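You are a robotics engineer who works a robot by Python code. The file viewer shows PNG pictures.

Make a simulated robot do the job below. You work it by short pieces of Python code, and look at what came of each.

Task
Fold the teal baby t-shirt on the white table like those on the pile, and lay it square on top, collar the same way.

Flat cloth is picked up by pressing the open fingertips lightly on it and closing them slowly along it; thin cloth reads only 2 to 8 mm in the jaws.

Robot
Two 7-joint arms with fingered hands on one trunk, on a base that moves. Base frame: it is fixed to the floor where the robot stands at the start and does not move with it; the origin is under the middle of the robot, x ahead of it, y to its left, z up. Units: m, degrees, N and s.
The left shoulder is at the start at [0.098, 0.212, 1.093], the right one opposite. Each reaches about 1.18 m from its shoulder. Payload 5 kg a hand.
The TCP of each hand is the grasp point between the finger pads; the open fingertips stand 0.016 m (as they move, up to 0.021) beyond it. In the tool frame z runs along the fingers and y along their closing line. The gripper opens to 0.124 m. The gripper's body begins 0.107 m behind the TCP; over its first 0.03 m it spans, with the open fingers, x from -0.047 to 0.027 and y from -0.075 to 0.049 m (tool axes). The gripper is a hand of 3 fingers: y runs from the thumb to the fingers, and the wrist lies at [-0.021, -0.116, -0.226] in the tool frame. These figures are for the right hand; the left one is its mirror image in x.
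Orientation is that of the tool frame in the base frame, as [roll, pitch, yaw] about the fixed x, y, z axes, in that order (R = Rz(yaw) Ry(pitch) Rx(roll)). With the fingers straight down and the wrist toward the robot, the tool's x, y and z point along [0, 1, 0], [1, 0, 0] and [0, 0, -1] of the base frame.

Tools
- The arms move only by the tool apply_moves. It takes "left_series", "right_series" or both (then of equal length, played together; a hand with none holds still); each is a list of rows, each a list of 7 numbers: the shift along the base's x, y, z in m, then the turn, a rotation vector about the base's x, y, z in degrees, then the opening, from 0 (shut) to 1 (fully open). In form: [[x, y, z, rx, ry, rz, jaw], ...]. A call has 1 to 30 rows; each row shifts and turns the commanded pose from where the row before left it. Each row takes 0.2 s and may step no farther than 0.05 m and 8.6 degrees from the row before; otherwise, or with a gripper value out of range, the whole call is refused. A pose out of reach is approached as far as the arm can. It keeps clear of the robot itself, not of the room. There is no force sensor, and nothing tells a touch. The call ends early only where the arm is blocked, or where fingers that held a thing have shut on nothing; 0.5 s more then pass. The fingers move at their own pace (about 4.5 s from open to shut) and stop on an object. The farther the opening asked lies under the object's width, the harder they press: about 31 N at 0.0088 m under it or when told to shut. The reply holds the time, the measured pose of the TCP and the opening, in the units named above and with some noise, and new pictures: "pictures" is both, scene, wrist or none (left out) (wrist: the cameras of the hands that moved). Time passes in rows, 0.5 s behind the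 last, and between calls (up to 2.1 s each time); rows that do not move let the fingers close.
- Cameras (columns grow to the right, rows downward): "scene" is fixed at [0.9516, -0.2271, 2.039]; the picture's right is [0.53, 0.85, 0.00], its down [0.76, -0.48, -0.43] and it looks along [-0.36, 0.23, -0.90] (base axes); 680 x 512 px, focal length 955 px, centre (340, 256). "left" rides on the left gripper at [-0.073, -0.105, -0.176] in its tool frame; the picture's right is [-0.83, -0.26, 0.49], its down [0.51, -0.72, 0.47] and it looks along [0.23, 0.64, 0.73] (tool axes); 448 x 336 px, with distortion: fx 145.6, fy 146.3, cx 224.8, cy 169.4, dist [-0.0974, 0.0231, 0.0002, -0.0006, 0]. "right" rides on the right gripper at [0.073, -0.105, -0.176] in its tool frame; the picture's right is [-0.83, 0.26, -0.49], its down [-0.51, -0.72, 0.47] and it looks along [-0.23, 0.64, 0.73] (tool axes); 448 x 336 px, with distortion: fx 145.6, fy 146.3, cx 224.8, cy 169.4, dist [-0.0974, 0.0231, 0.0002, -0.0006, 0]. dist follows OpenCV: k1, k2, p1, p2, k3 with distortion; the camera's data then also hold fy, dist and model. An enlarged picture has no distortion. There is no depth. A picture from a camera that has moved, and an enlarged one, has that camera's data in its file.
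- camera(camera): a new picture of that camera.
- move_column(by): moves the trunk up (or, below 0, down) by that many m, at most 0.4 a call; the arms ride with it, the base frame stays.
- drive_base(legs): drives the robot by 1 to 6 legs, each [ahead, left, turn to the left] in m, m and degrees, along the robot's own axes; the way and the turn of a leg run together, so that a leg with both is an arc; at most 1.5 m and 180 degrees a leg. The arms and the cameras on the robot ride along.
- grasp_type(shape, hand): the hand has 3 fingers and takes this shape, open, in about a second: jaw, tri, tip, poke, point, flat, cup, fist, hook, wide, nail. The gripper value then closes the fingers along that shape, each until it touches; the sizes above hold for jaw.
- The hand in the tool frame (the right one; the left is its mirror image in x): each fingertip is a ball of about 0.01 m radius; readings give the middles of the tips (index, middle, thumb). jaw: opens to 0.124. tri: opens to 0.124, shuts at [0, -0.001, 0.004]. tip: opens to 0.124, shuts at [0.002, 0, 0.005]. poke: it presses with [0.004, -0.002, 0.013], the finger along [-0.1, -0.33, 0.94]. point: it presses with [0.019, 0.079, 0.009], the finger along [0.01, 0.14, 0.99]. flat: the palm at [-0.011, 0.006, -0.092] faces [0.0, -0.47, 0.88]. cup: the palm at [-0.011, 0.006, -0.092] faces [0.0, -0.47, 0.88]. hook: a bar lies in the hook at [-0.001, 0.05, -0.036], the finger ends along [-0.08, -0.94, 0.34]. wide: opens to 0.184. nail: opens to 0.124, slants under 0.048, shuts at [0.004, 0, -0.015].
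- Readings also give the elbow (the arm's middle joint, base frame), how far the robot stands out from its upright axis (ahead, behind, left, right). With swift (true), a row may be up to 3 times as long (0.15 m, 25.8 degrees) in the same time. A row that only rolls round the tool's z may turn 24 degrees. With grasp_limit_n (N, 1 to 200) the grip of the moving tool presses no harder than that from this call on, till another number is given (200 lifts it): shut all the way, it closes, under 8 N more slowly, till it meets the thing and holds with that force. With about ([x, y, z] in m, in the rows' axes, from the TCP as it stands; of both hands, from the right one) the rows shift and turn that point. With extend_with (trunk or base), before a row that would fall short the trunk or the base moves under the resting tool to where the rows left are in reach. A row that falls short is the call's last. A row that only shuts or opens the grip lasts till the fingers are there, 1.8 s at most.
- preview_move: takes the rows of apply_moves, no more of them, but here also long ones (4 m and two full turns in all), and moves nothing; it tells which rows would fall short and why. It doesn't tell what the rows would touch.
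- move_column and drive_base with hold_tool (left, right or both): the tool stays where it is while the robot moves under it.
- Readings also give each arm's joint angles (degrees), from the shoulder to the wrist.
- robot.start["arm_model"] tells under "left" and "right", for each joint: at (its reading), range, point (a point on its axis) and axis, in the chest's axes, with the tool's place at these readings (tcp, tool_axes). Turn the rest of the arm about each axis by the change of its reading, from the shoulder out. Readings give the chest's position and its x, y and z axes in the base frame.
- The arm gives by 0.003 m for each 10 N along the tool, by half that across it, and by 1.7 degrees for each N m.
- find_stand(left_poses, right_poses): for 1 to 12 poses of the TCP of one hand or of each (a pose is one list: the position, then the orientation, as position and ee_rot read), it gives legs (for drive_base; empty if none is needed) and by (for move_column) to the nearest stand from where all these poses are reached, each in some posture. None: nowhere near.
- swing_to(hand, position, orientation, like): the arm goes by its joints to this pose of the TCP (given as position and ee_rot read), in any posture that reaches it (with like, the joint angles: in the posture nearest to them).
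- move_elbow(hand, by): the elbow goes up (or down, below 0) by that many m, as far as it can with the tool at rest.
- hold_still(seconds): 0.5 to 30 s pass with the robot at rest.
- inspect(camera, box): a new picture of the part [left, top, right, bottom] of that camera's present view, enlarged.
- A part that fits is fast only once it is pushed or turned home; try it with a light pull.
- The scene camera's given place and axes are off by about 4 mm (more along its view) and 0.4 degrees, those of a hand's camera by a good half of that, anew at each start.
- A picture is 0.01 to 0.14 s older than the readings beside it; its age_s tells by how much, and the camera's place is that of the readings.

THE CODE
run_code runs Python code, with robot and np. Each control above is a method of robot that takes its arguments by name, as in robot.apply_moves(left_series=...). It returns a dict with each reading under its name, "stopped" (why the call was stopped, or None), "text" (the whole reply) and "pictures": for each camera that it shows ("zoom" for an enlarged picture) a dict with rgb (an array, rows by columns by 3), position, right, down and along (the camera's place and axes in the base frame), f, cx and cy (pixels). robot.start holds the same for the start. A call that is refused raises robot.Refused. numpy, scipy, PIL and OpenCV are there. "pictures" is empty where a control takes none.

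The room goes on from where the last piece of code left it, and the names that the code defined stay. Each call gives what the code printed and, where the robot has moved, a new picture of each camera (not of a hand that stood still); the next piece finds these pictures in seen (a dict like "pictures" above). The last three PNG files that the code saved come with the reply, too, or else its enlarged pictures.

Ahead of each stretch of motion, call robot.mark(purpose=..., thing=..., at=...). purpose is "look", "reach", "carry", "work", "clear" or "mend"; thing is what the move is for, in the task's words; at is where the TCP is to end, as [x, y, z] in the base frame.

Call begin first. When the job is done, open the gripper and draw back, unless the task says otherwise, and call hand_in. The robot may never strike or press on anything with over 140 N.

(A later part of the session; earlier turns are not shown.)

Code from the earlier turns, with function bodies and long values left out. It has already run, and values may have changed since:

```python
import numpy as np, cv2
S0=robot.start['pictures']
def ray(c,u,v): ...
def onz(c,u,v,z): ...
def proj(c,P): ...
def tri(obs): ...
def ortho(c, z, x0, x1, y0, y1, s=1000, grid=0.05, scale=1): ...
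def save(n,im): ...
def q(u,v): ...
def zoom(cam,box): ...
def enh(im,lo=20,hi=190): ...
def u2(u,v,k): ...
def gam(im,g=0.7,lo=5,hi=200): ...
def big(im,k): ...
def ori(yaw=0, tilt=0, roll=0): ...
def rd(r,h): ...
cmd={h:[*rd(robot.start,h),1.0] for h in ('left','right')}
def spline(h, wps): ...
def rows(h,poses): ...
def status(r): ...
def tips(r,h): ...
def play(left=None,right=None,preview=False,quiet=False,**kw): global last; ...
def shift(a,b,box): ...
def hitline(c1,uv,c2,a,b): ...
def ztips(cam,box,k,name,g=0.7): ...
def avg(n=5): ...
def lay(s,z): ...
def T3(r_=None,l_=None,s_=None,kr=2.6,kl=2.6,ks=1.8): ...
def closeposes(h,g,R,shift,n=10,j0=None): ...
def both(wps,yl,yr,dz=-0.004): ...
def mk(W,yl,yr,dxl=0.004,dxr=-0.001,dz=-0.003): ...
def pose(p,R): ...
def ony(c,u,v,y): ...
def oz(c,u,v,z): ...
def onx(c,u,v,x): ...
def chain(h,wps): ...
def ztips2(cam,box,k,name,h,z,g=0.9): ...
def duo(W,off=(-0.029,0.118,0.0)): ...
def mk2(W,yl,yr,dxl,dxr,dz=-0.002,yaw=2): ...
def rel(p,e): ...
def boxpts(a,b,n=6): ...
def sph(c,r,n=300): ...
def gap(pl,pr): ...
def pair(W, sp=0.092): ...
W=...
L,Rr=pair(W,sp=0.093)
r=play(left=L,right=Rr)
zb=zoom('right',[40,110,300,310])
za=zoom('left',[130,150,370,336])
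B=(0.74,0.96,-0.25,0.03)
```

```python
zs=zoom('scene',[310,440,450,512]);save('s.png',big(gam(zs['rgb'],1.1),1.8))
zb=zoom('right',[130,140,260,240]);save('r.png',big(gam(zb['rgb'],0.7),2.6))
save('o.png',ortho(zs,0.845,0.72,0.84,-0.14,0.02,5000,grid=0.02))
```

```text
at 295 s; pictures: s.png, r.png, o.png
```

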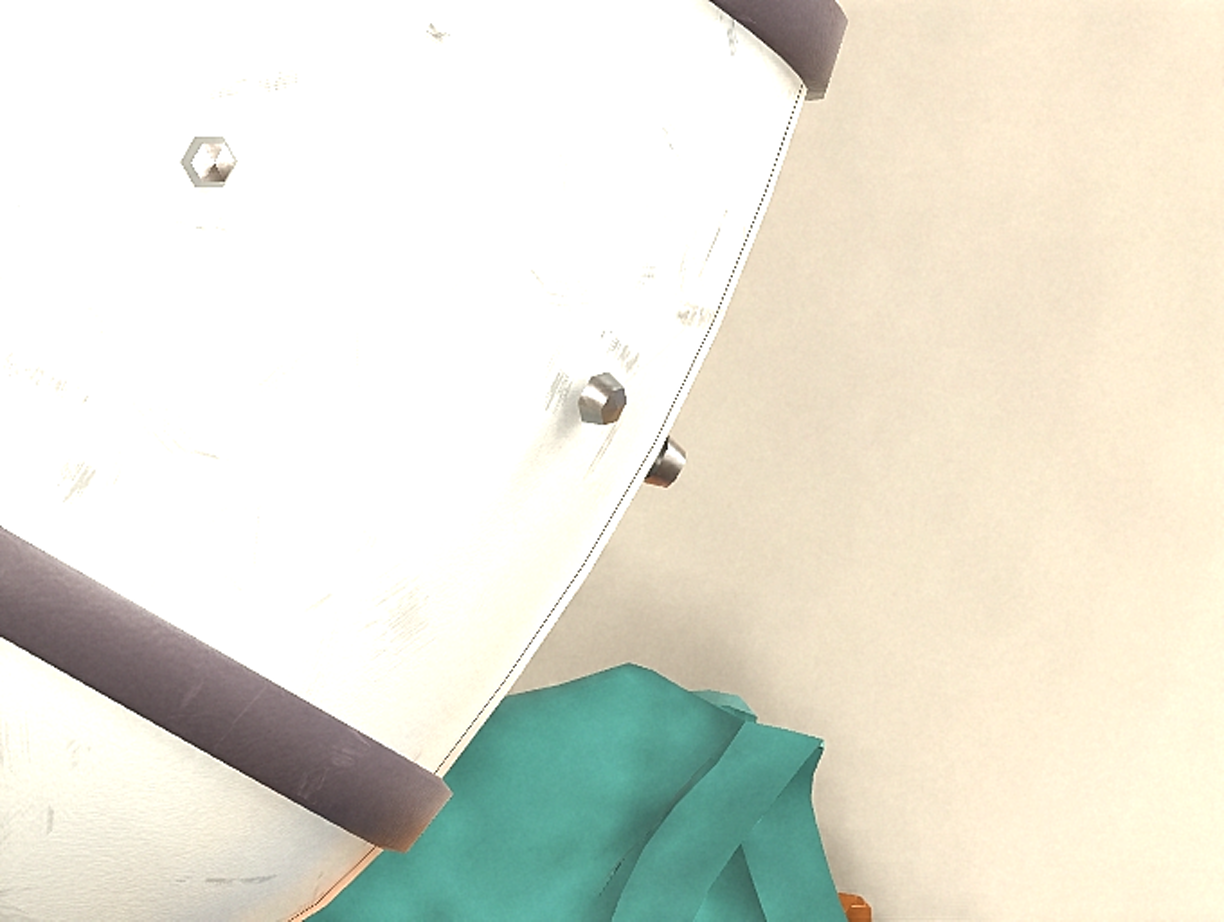

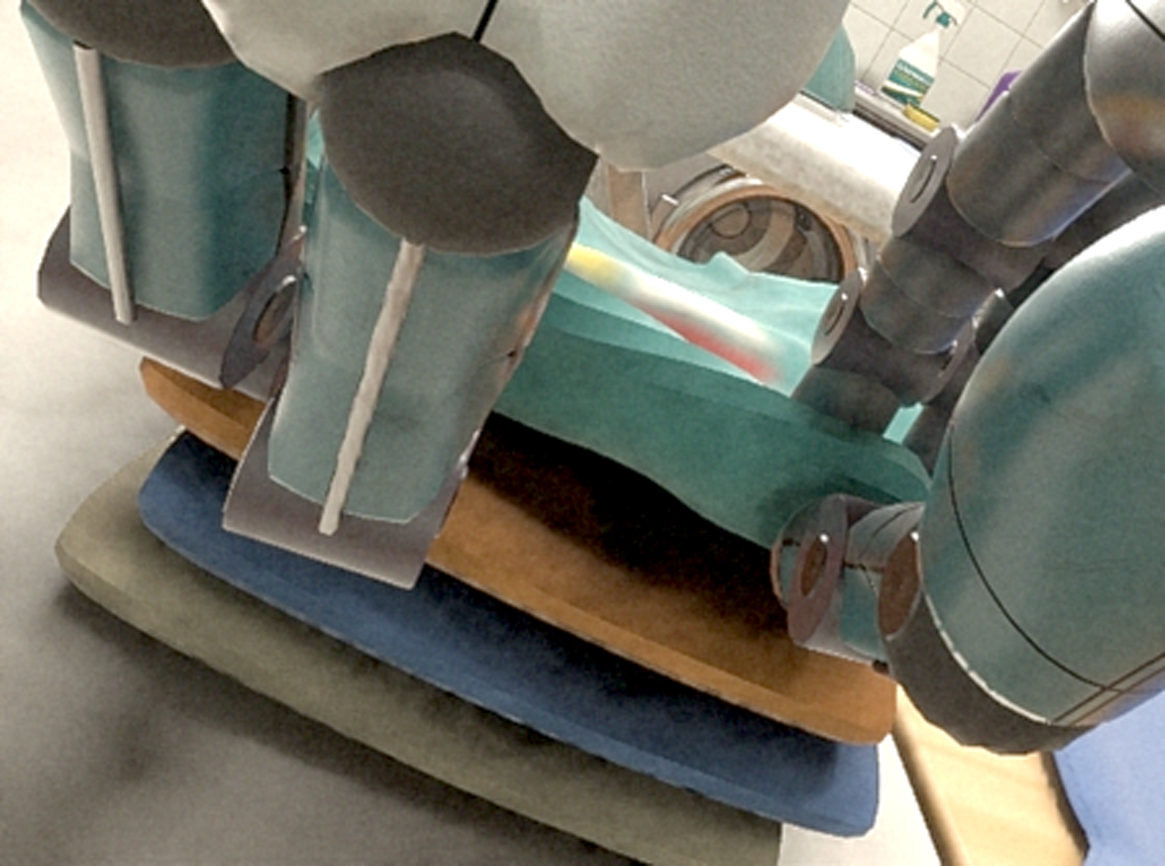

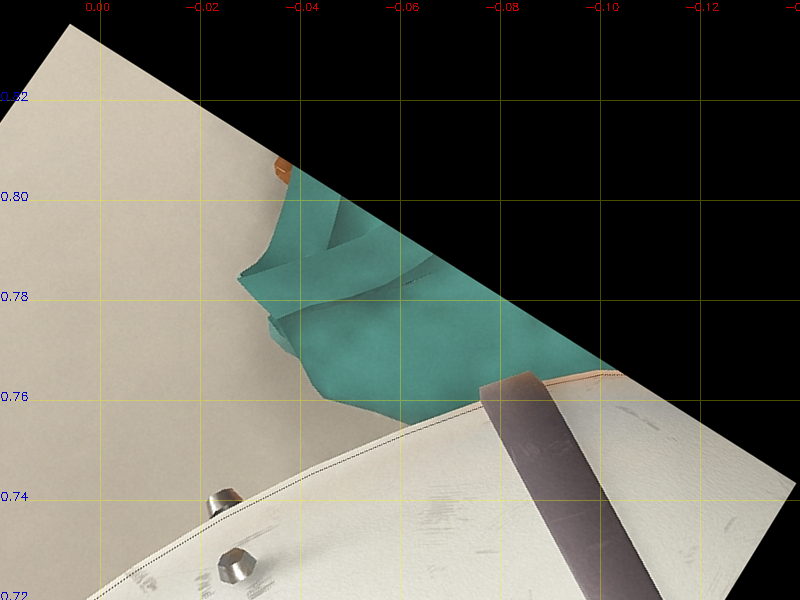

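```python
pl,pr=cmd['left'][0].copy(),cmd['right'][0].copy();Tl,Tr=cmd['left'][1],cmd['right'][1]
robot.mark(purpose='clear',thing='teal baby t-shirt: let go on the pile',at=(pr+[0,-0.04,0.10]).tolist())
L=spline('left',[(5,pl+[0,-0.002,0.004],Tl,0.24),(3,pl+[0,-0.018,0.008],Tl,0.29),(3,pl+[-0.005,-0.038,0.03],Tl,0.32),(6,pl+[-0.06,-0.02,0.11],ori(-80,-30,3),0.36)])
Rr=spline('right',[(5,pr+[0,-0.002,0.004],Tr,0.24),(3,pr+[0,-0.018,0.008],Tr,0.29),(3,pr+[0,-0.038,0.03],ori(88.5,38,3),0.32),(6,pr+[0,-0.03,0.11],ori(88.5,12,3),0.36)])
print(min(gap(a,b) for a,b in zip(L,Rr)))
r=play(left=L,right=Rr,preview=True)
assert 'every row' in r['text']
r=play(left=L,right=Rr)
zb=zoom('right',[90,110,290,280]);save('r.png',big(gam(zb['rgb'],0.9),2.6))
za=zoom('left',[130,180,320,336]);save('l.png',big(gam(za['rgb'],0.9),2.6))
```

```text
0.020633021713272224
left rows 17 max step 0.021 3.6
right rows 17 max step 0.017 5.7
every row is in reach
left fingertips at the last pose, as now bent (base frame): [[0.73, -0.226, 0.964], [0.754, -0.222, 0.965], [0.734, -0.205, 0.978]]
right fingertips at the last pose, as now bent (base frame): [[0.881, -0.213, 0.969], [0.905, -0.213, 0.969], [0.889, -0.237, 0.967]]
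t 299.6 stopped None
left [ 0.7377 -0.2151  0.9733] err mm [ 3.2 -0.1 -2.7] deg 0.4 grip 0.0444 elbow [0.5931, 0.19, 1.2268] q [92.0, 1.6, -85.0, 76.4, 73.4, -83.7, -6.3]
right [ 0.8896 -0.2268  0.97  ] err mm [ 2.1 -1.4 -3. ] deg 0.4 grip 0.0436 elbow [0.4892, -0.4972, 1.2052] q [83.7, 40.5, -70.4, 61.7, 121.3, -74.1, -76.8]
at 300 s; pictures: scene, right, left, r.png, l.png
```

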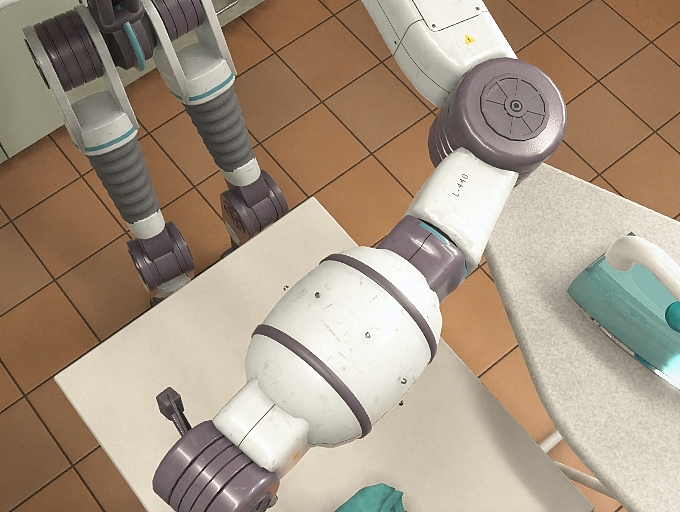

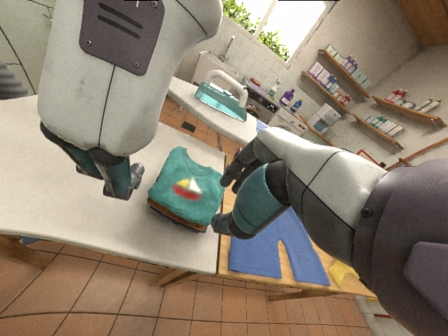

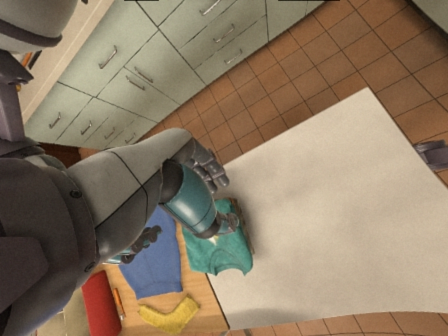

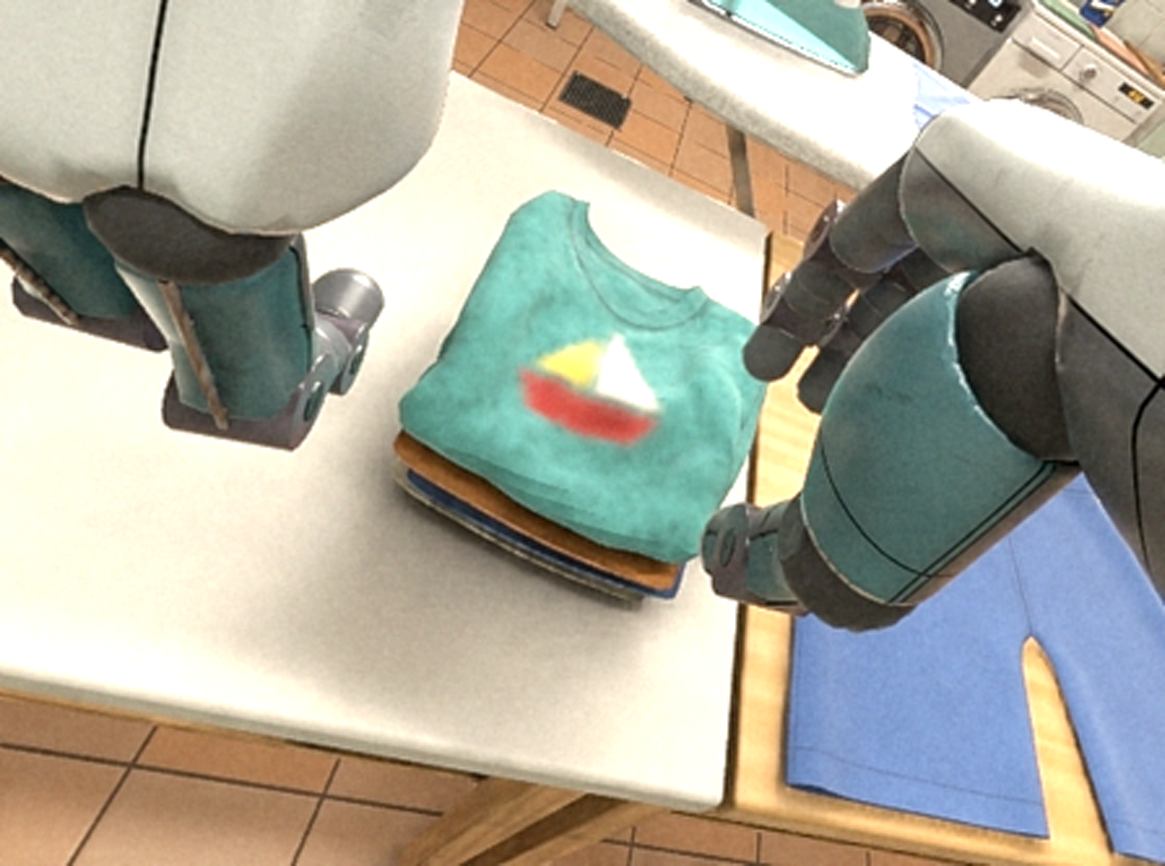

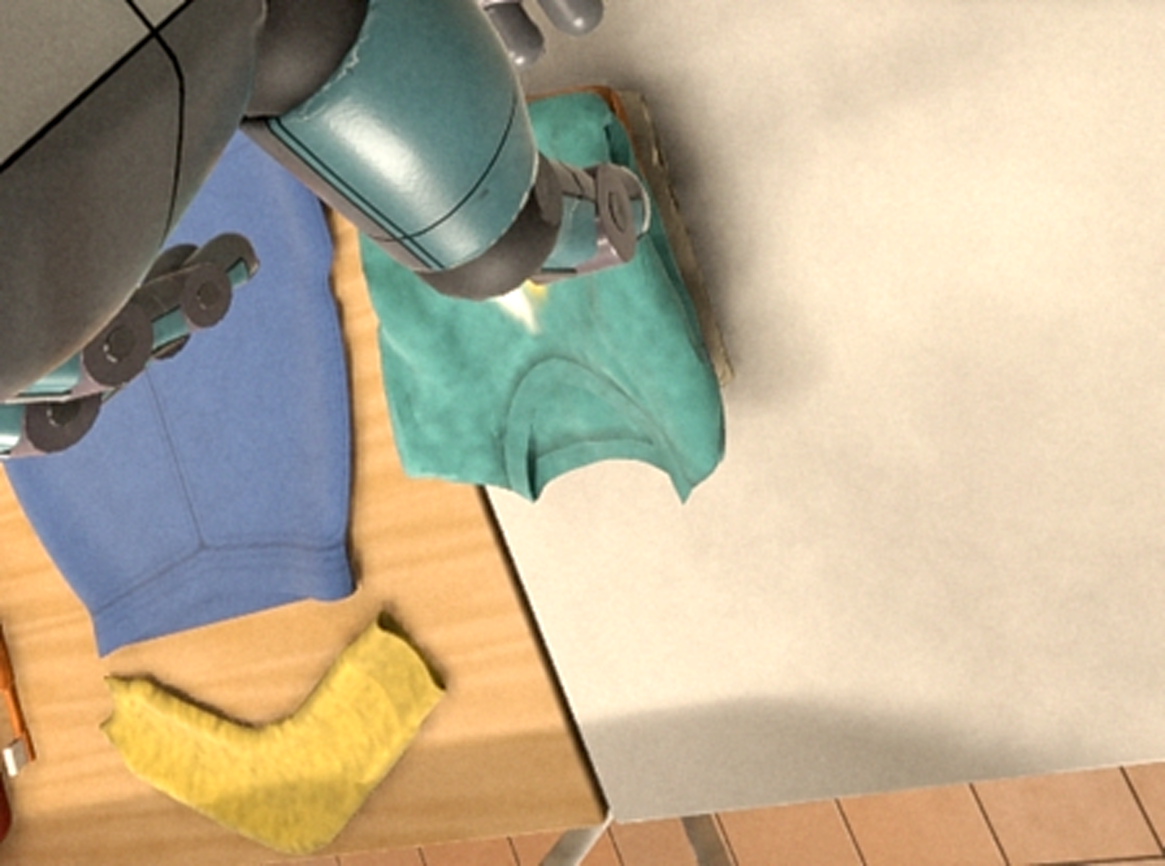

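```python
zb=zoom('right',[135,135,240,240]);save('r.png',big(gam(zb['rgb'],1.0),2.6))
za=zoom('left',[175,190,265,285]);save('l.png',big(gam(za['rgb'],1.0),2.6))
zs=zoom('scene',[310,440,450,512]);save('s.png',big(gam(zs['rgb'],1.1),1.8))
```

```text
at 300 s; pictures: r.png, l.png, s.png
```

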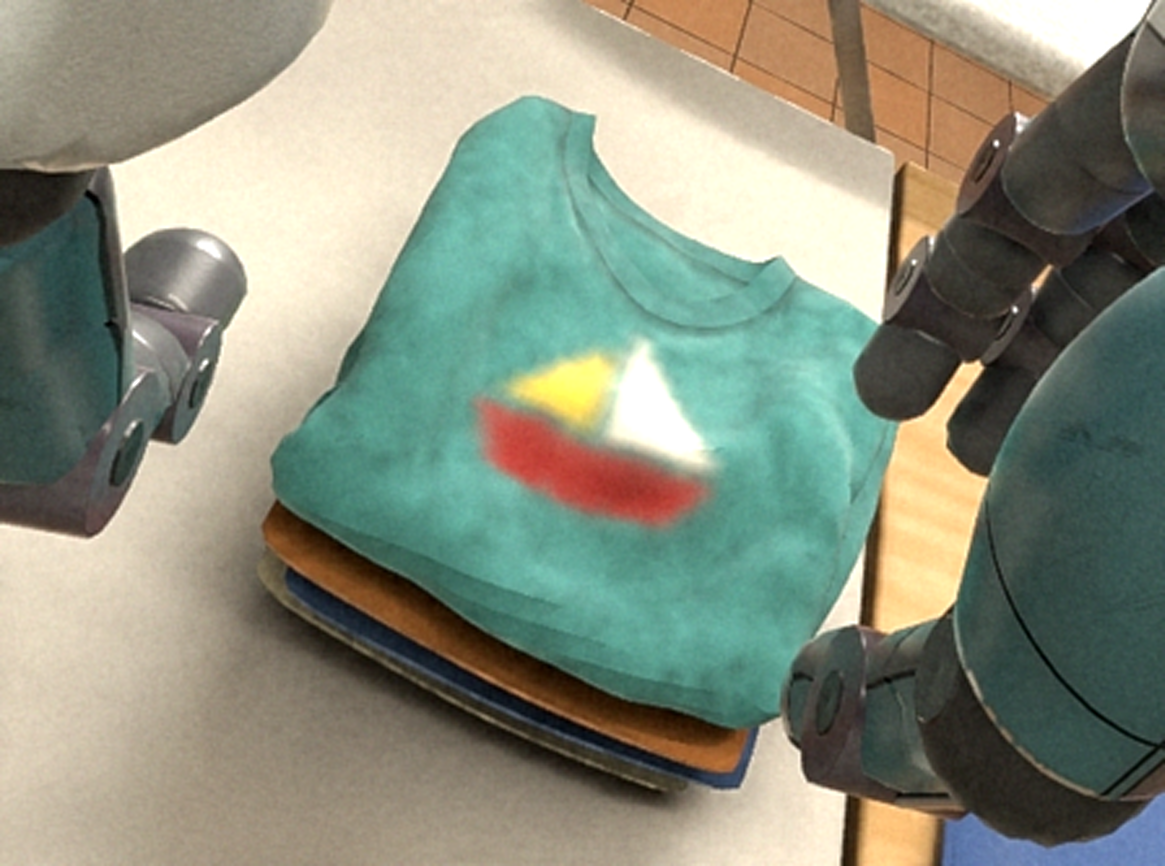

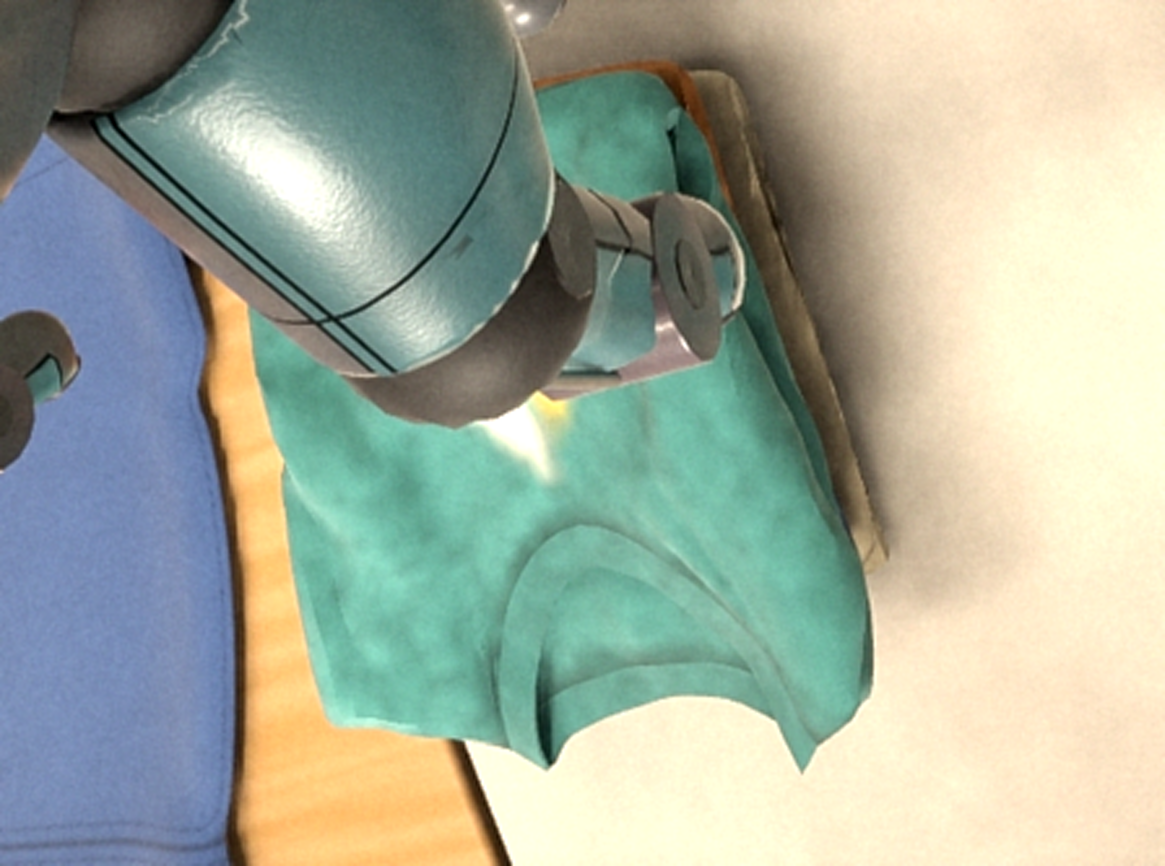

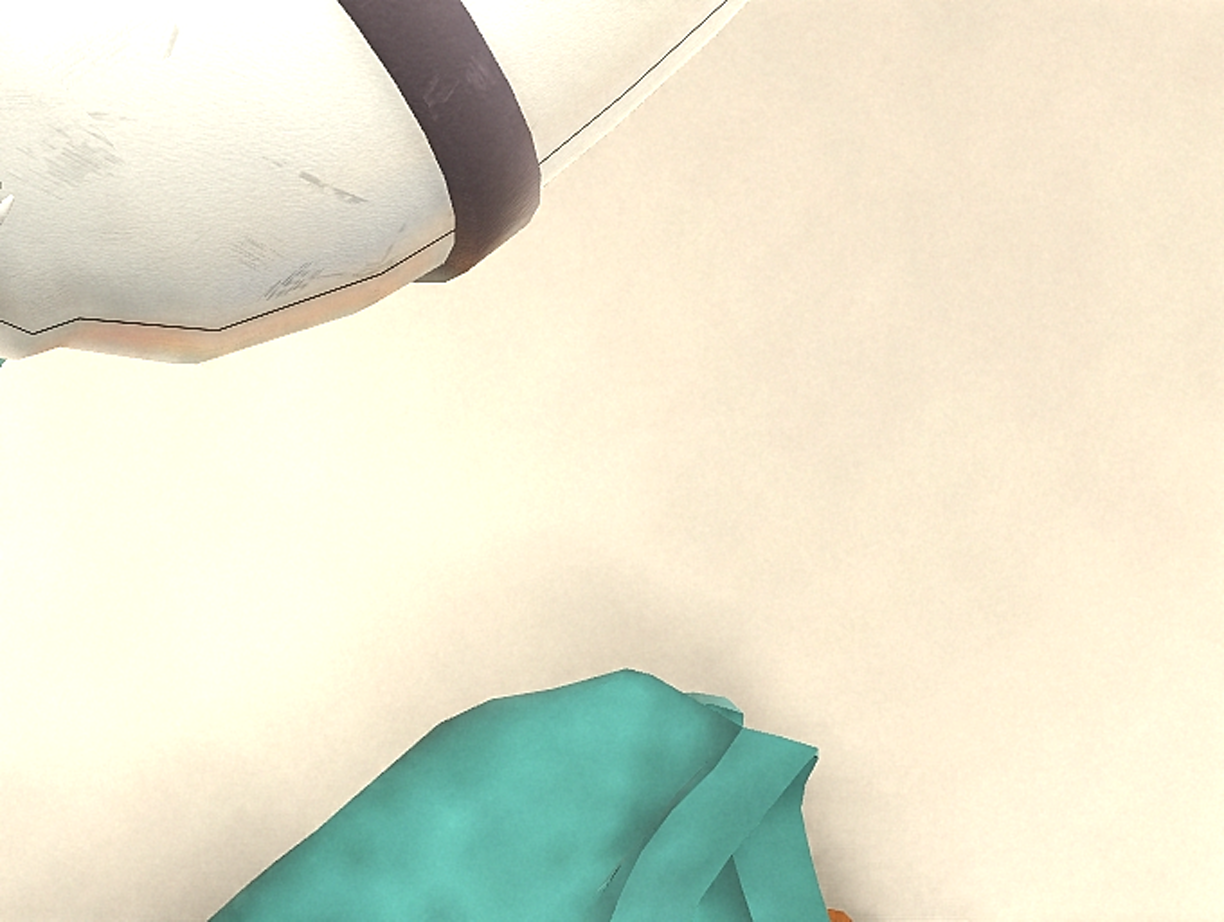

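```python
print('near collar tip',T3((595,115),(803,772),(817,749)),T3((595,115),(803,772)))
print('far collar tip',T3((779,257),(548,770)))
print('near sh corner',T3((528,97),(857,712),(627,669)))
print('near sh 2',T3((462,140),(872,620),(445,720)))
print('mast',T3((642,340),(551,482)))
print('front neck low',T3((695,328),(582,525)))
print('near fold corner',T3((275,465),(660,80)))
print('orange near fold corner',T3((268,528),(682,66)))
print('far side junction',T3((850,505),(283,470)))
print('far sh corner',[oz(za,*u2(333,722,2.6),z) for z in (0.84,0.85,0.86,0.87)])
print('far edge right',[oz(zb,*u2(893,425,2.6),z) for z in (0.84,0.85,0.86)])
B=(0.73,0.97,-0.25,0.02)
save('op.png',np.hstack([ortho(zb,0.856,*B,2600,grid=0.02),ortho(za,0.858,*B,2600,grid=0.02)]))
```

```text
near collar tip (array([ 0.7912, -0.0353,  0.8714]), [0.002, 0.003, 0.0033]) (array([ 0.7922, -0.0383,  0.8731]), [0.0017, 0.0017])
far collar tip (array([ 0.8737, -0.0355,  0.8533]), [0.0009, 0.0009])
near sh corner (array([ 0.77  , -0.052 ,  0.8783]), [0.0028, 0.0023, 0.0038])
near sh 2 (array([ 0.7606, -0.0733,  0.8707]), [0.0031, 0.003, 0.0032])
mast (array([ 0.8398, -0.1131,  0.8625]), [0.0007, 0.0007])
front neck low (array([ 0.8504, -0.0896,  0.8471]), [0.0076, 0.0076])
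near fold corner (array([ 0.7728, -0.2047,  0.8646]), [0.0026, 0.0026])
orange near fold corner (array([ 0.7754, -0.2046,  0.8373]), [0.0028, 0.0028])
far side junction (array([ 0.9202, -0.1347,  0.8632]), [0.0022, 0.0022])
far sh corner [array([ 0.951, -0.05 ,  0.84 ]), array([ 0.942, -0.056,  0.85 ]), array([ 0.933, -0.061,  0.86 ]), array([ 0.924, -0.066,  0.87 ])]
far edge right [array([ 0.937, -0.074,  0.84 ]), array([ 0.933, -0.084,  0.85 ]), array([ 0.929, -0.094,  0.86 ])]
at 300 s; pictures: op.png
```

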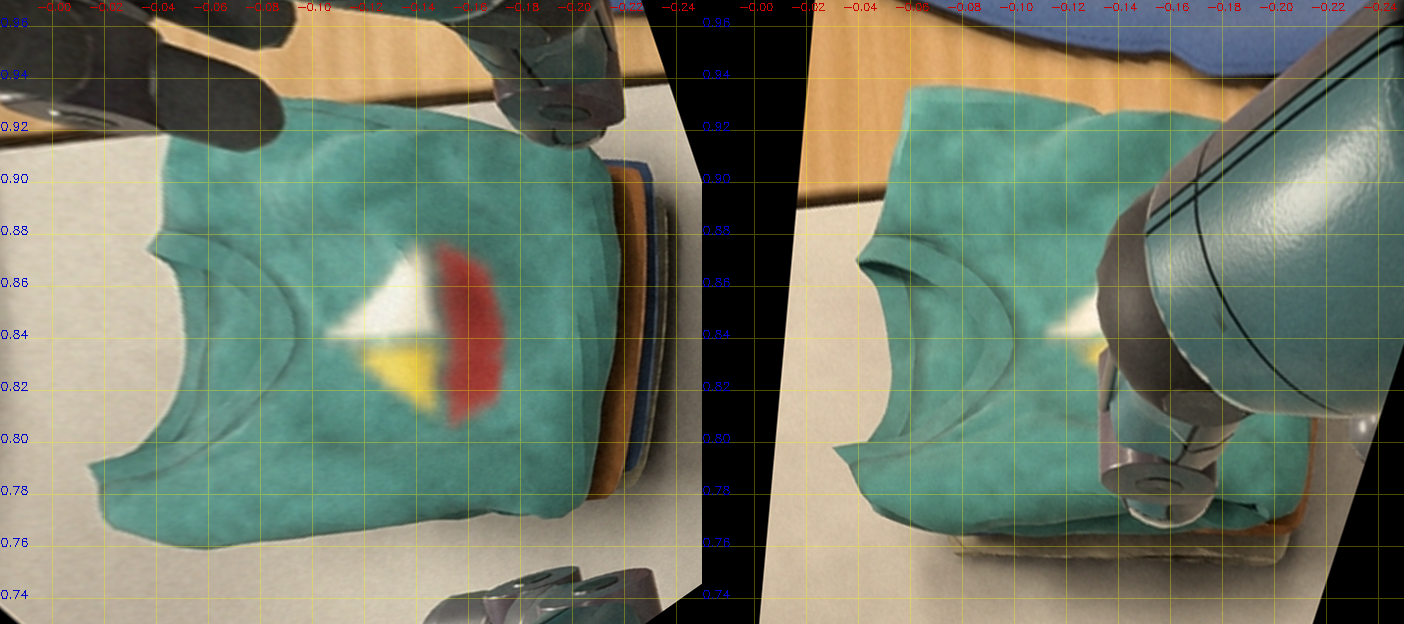

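```python
L=spline('left',[(6,(0.68,-0.12,0.975),ori(-45,-18,1),0.6),(8,(0.62,0.04,0.95),ori(0,-5,0),0.8)])
print(min(gap(a,cmd['right']) for a in L))
r=play(left=L,preview=True)
assert 'every row' in r['text']
robot.mark(purpose='clear',thing='left hand: draw back from the pile',at=[0.62,0.04,0.95])
r=play(left=L)
P=proj(seen['left'] if 0 else robot.camera(camera='left')['pictures']['left'],[0.848,-0.12,0.83])[0];print(P)
za=zoom('left',[int(P[0]-60),int(P[1]-45),int(P[0]+60),int(P[1]+45)]);save('l.png',big(gam(za['rgb'],0.9),2.6))
zb=zoom('right',[135,135,240,240]);save('r.png',big(gam(zb['rgb'],1.0),2.6))
```

```text
0.06357795760233627
left rows 14 max step 0.026 7.2
every row is in reach
left fingertips at the last pose, as now bent (base frame): [[0.654, 0.03, 0.94], [0.654, 0.055, 0.94], [0.589, 0.04, 0.948]]
t 302.8 stopped None
left [0.6228 0.0402 0.9474] err mm [ 2.8  0.2 -2.6] deg 0.4 grip 0.0978 elbow [0.4621, 0.5, 1.1511] q [75.7, 41.2, -80.5, 130.1, 33.8, -92.4, 83.3]
right [ 0.8898 -0.2265  0.9698] err mm [ 2.3 -1.1 -3.2] deg 0.3 grip 0.0436 elbow [0.4889, -0.4969, 1.2038] q [83.7, 40.5, -70.3, 61.6, 121.3, -74.1, -76.9]
[266.79746723 112.14879769]
at 303 s; pictures: scene, left, l.png, r.png
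```

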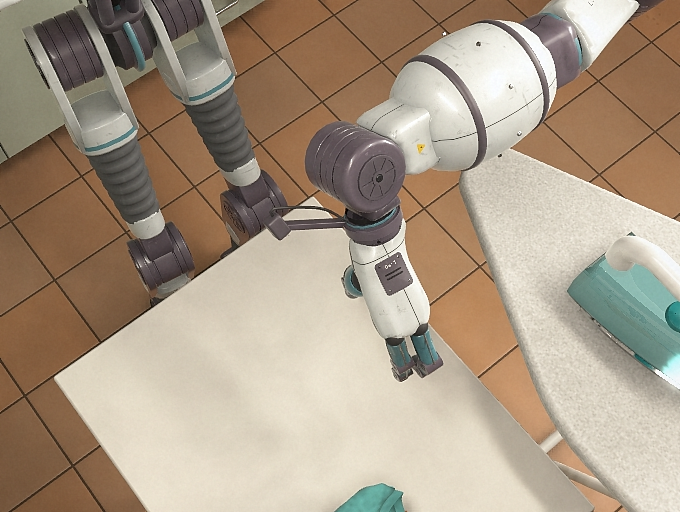

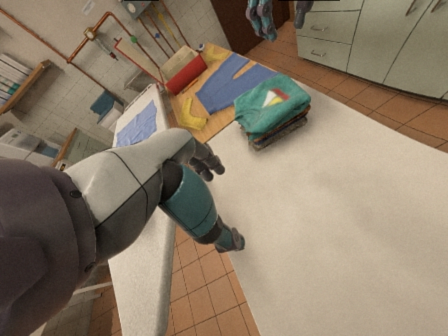

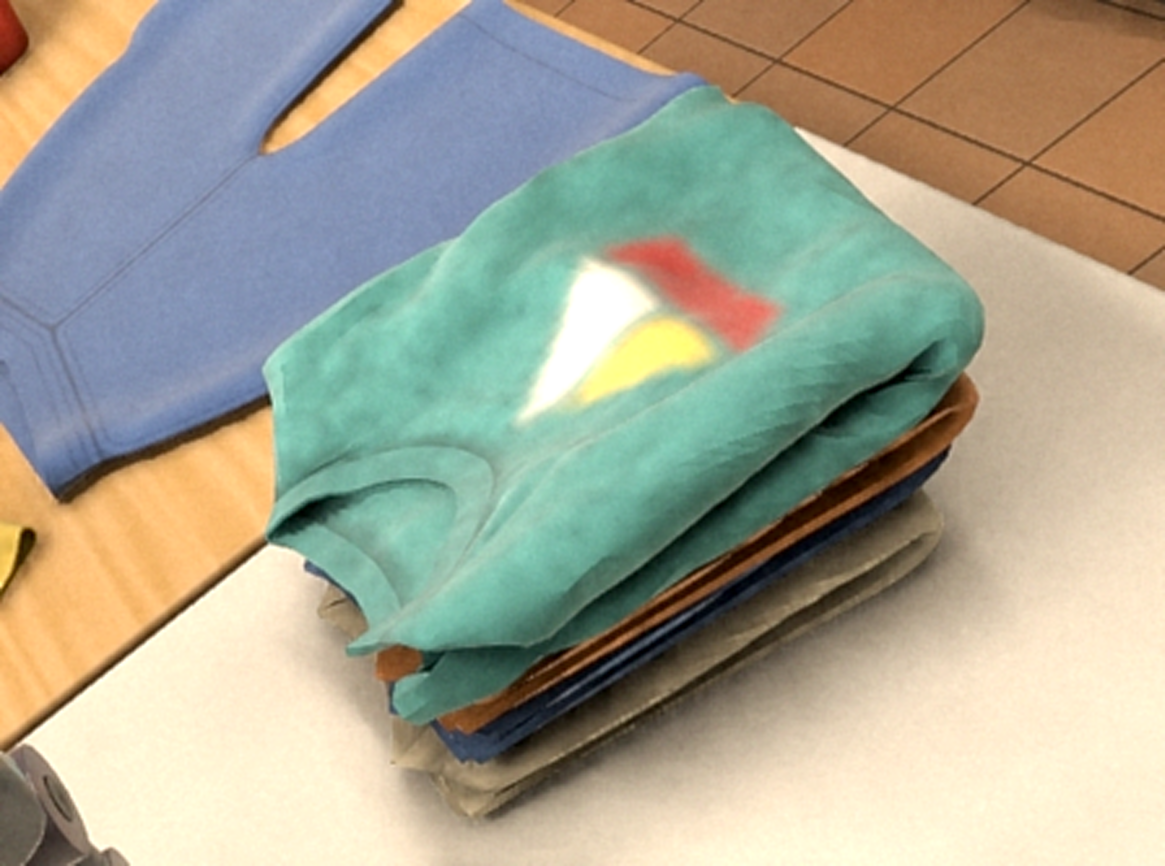

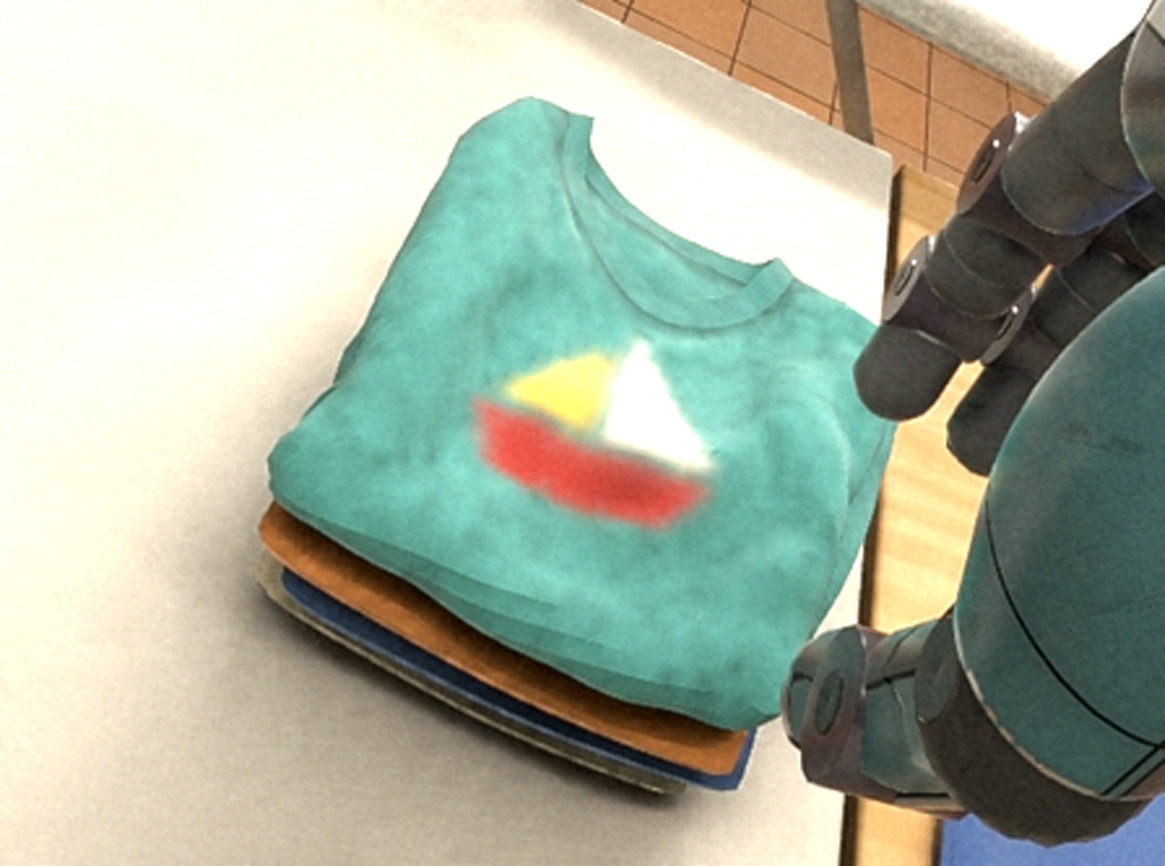

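```python
print('near collar tip',T3((592,117),(347,652)))
print('far collar tip',T3((778,259),(268,540)))
print('mast',T3((641,340),(519,422)))
print('hull near',T3((474,400),(745,350)),'hull far',T3((712,492),(605,255)))
print('front neck',T3((690,328),(493,465)))
print('near sh corner',T3((528,97),(455,652)),T3((460,140),(545,642)))
print('far junction',T3((850,505),(445,243)))
zs=zoom('scene',[310,440,450,512])
print('hem near corner',T3(None,(398,700),(742,712)))
print('far sh corner',[oz(za,*u2(268,368,2.6),z) for z in (0.845,0.855,0.865)])
s=robot.camera(camera='scene')['pictures']['scene']
print(type(S0), S0.keys() if isinstance(S0,dict) else '')
a0=S0['rgb'] if 'rgb' in S0 else S0['scene']['rgb']
save('cmp.png',np.hstack([a0,s['rgb']]))
```

```text
near collar tip (array([ 0.7921, -0.0337,  0.8698]), [0.0007, 0.0007])
far collar tip (array([ 0.8747, -0.0311,  0.8495]), [0.0007, 0.0007])
mast (array([ 0.8404, -0.1099,  0.8605]), [0.0, 0.0])
hull near (array([ 0.8067, -0.1619,  0.8665]), [0.0005, 0.0005]) hull far (array([ 0.8752, -0.1569,  0.8654]), [0.0008, 0.0008])
front neck (array([ 0.8488, -0.096 ,  0.8532]), [0.0073, 0.0073])
near sh corner (array([ 0.7697, -0.0545,  0.8764]), [0.0052, 0.0052]) (array([ 0.7607, -0.0761,  0.8677]), [0.0027, 0.0027])
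far junction (array([ 0.923 , -0.1304,  0.8622]), [0.0049, 0.0049])
hem near corner (array([ 0.7767, -0.0381,  0.8583]), [0.0011, 0.0011])
far sh corner [array([ 0.957, -0.063,  0.845]), array([ 0.943, -0.062,  0.855]), array([ 0.928, -0.061,  0.865])]
<class 'dict'> dict_keys(['scene', 'right', 'left'])
at 303 s; pictures: cmp.png
```

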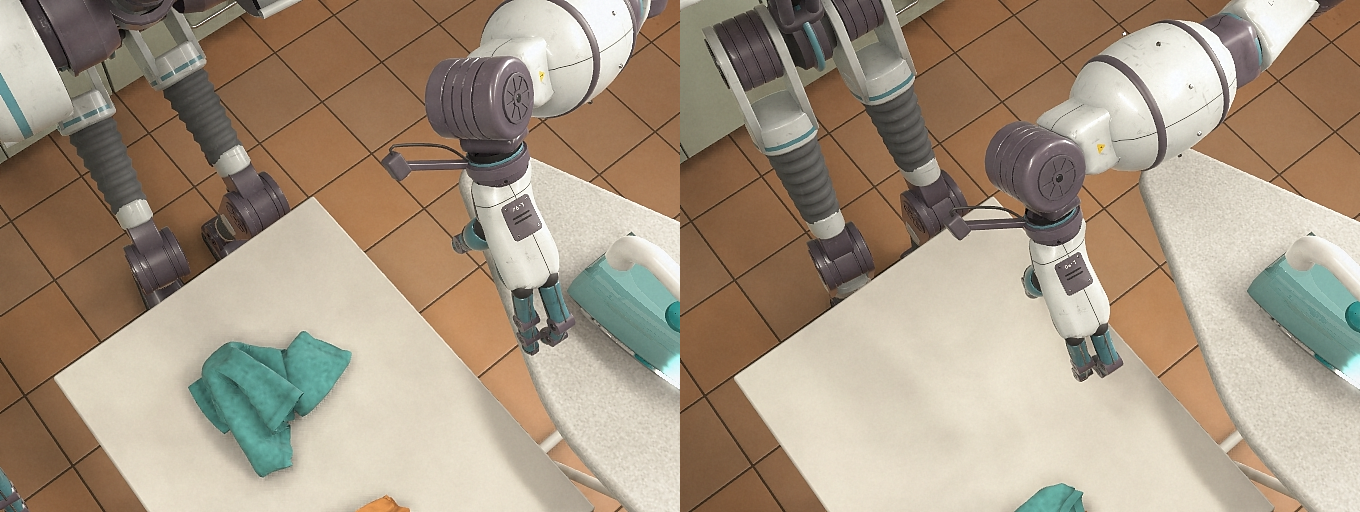

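```python
Rr=spline('right',[(7,(0.78,-0.25,0.985),ori(45,4,1),0.7),(8,(0.63,-0.25,0.965),ori(0,-5,0),0.9)])
r=play(right=Rr,preview=True)
assert 'every row' in r['text']
robot.mark(purpose='clear',thing='right hand: draw back from the pile',at=[0.63,-0.25,0.965])
r=play(right=Rr)
c=robot.camera(camera='right')['pictures']['right'];P=proj(c,[0.848,-0.12,0.83])[0]
zb=zoom('right',[int(P[0]-60),int(P[1]-45),int(P[0]+60),int(P[1]+45)]);save('r.png',big(gam(zb['rgb'],0.9),2.6))
za=zoom('left',[206,67,326,157]);save('l.png',big(gam(za['rgb'],0.9),2.6))
B=(0.73,0.97,-0.25,0.02)
save('op.png',np.hstack([ortho(zb,0.862,*B,2600,grid=0.02),ortho(za,0.864,*B,2600,grid=0.02)]))
```

```text
right rows 15 max step 0.023 7.5
every row is in reach
right fingertips at the last pose, as now bent (base frame): [[0.664, -0.242, 0.954], [0.664, -0.266, 0.954], [0.599, -0.251, 0.962]]
t 306.3 stopped None
left [0.6226 0.0398 0.9483] err mm [ 2.6 -0.2 -1.7] deg 0.3 grip 0.098 elbow [0.462, 0.4989, 1.1511] q [75.9, 41.1, -80.5, 130.2, 34.0, -92.7, 83.2]
right [ 0.6318 -0.2504  0.9627] err mm [ 1.8 -0.4 -2.3] deg 0.4 grip 0.1124 elbow [0.3091, -0.6478, 1.2559] q [80.2, 69.7, -82.5, 132.6, 42.2, -70.7, 70.5]
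at 306 s; pictures: scene, right, r.png, l.png, op.png
```

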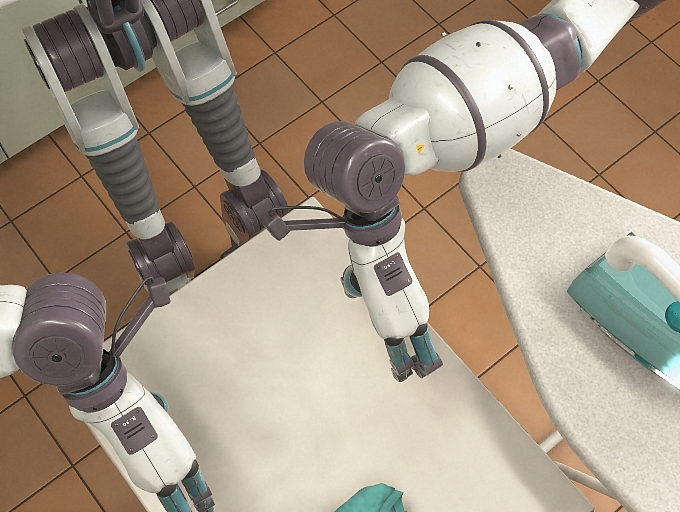

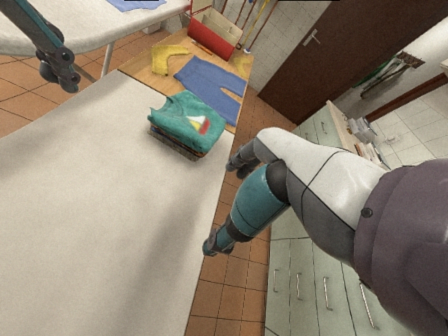

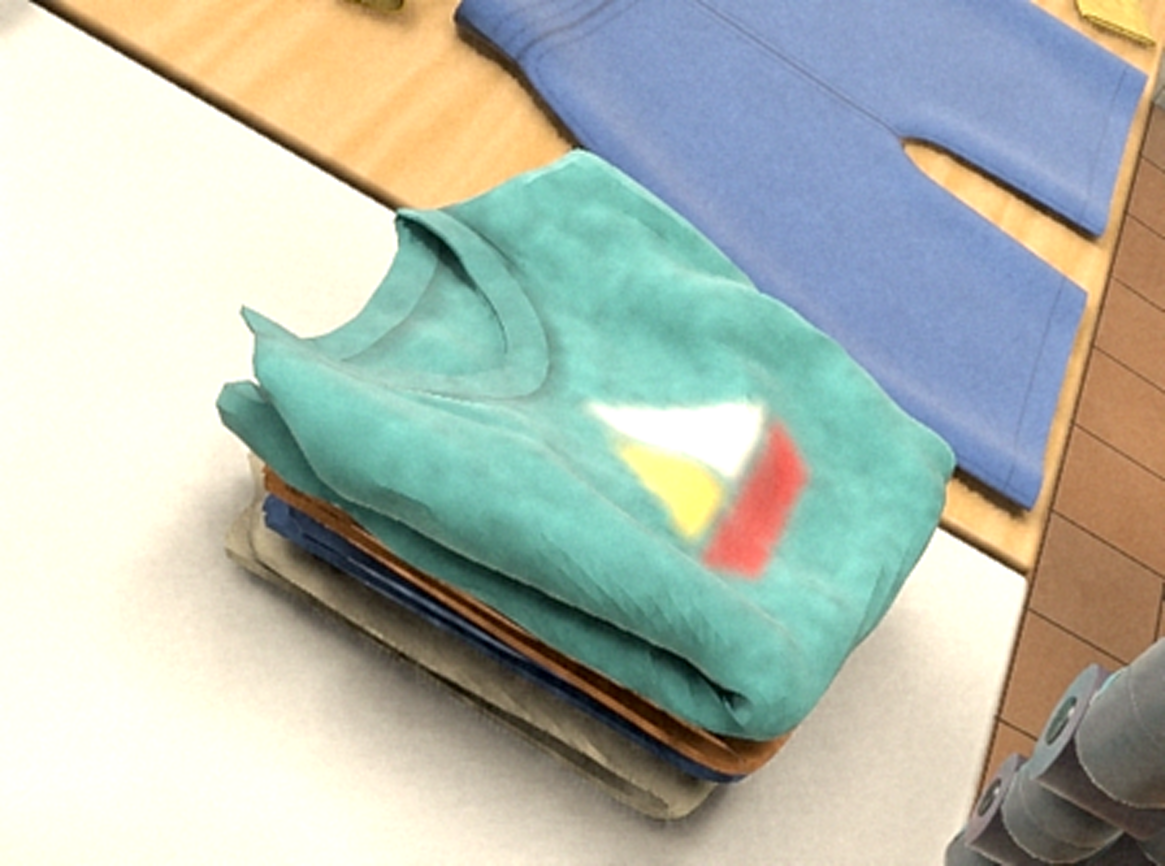

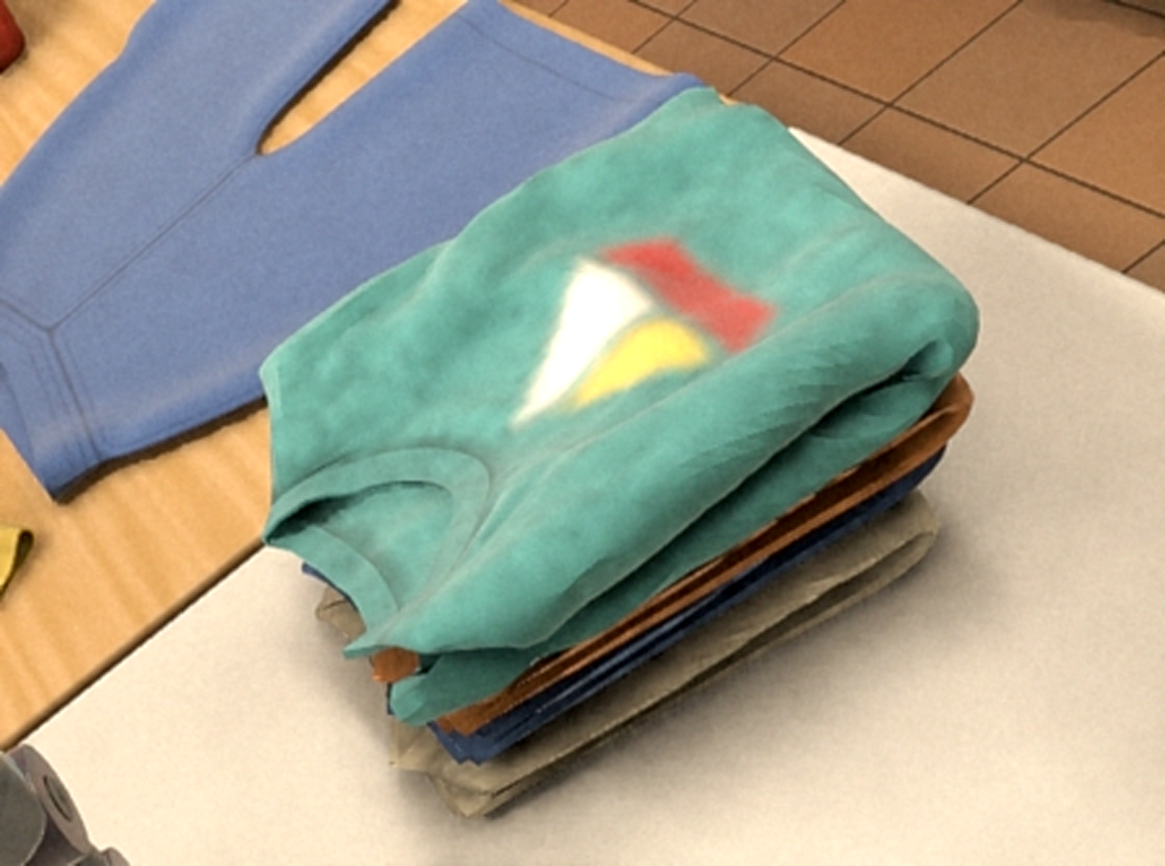

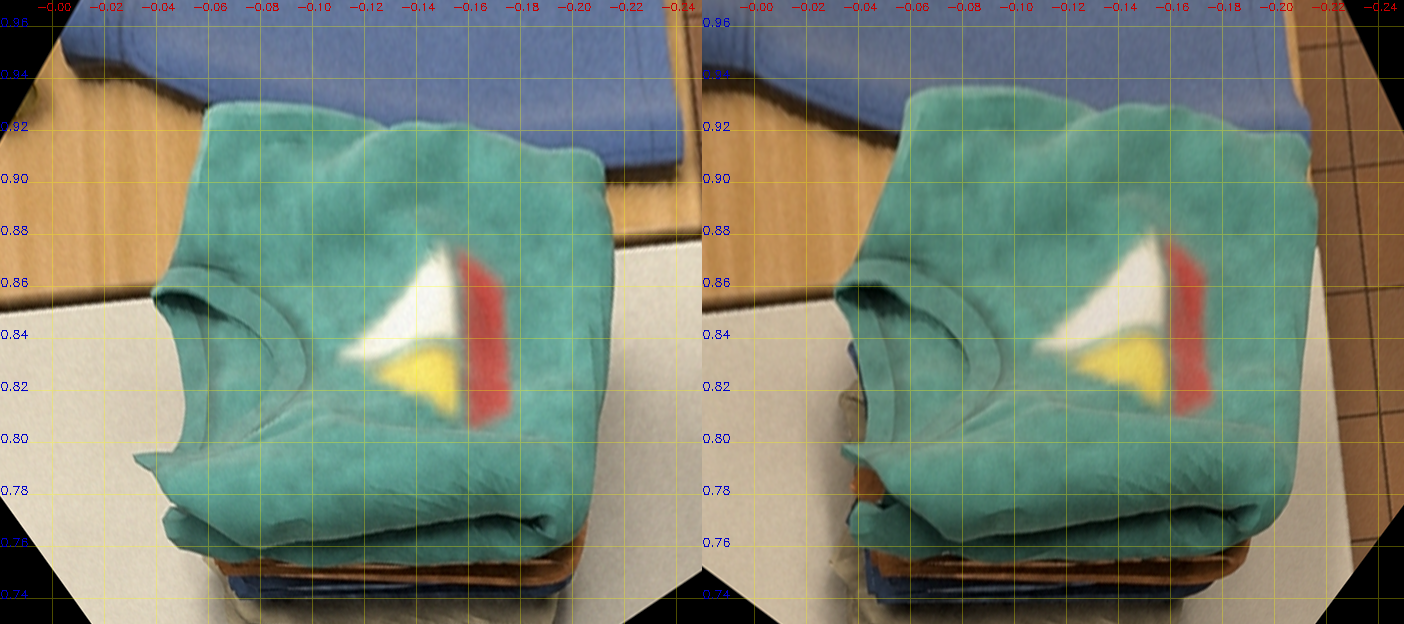

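Request:
hand_in()

```text
Handed in.
```

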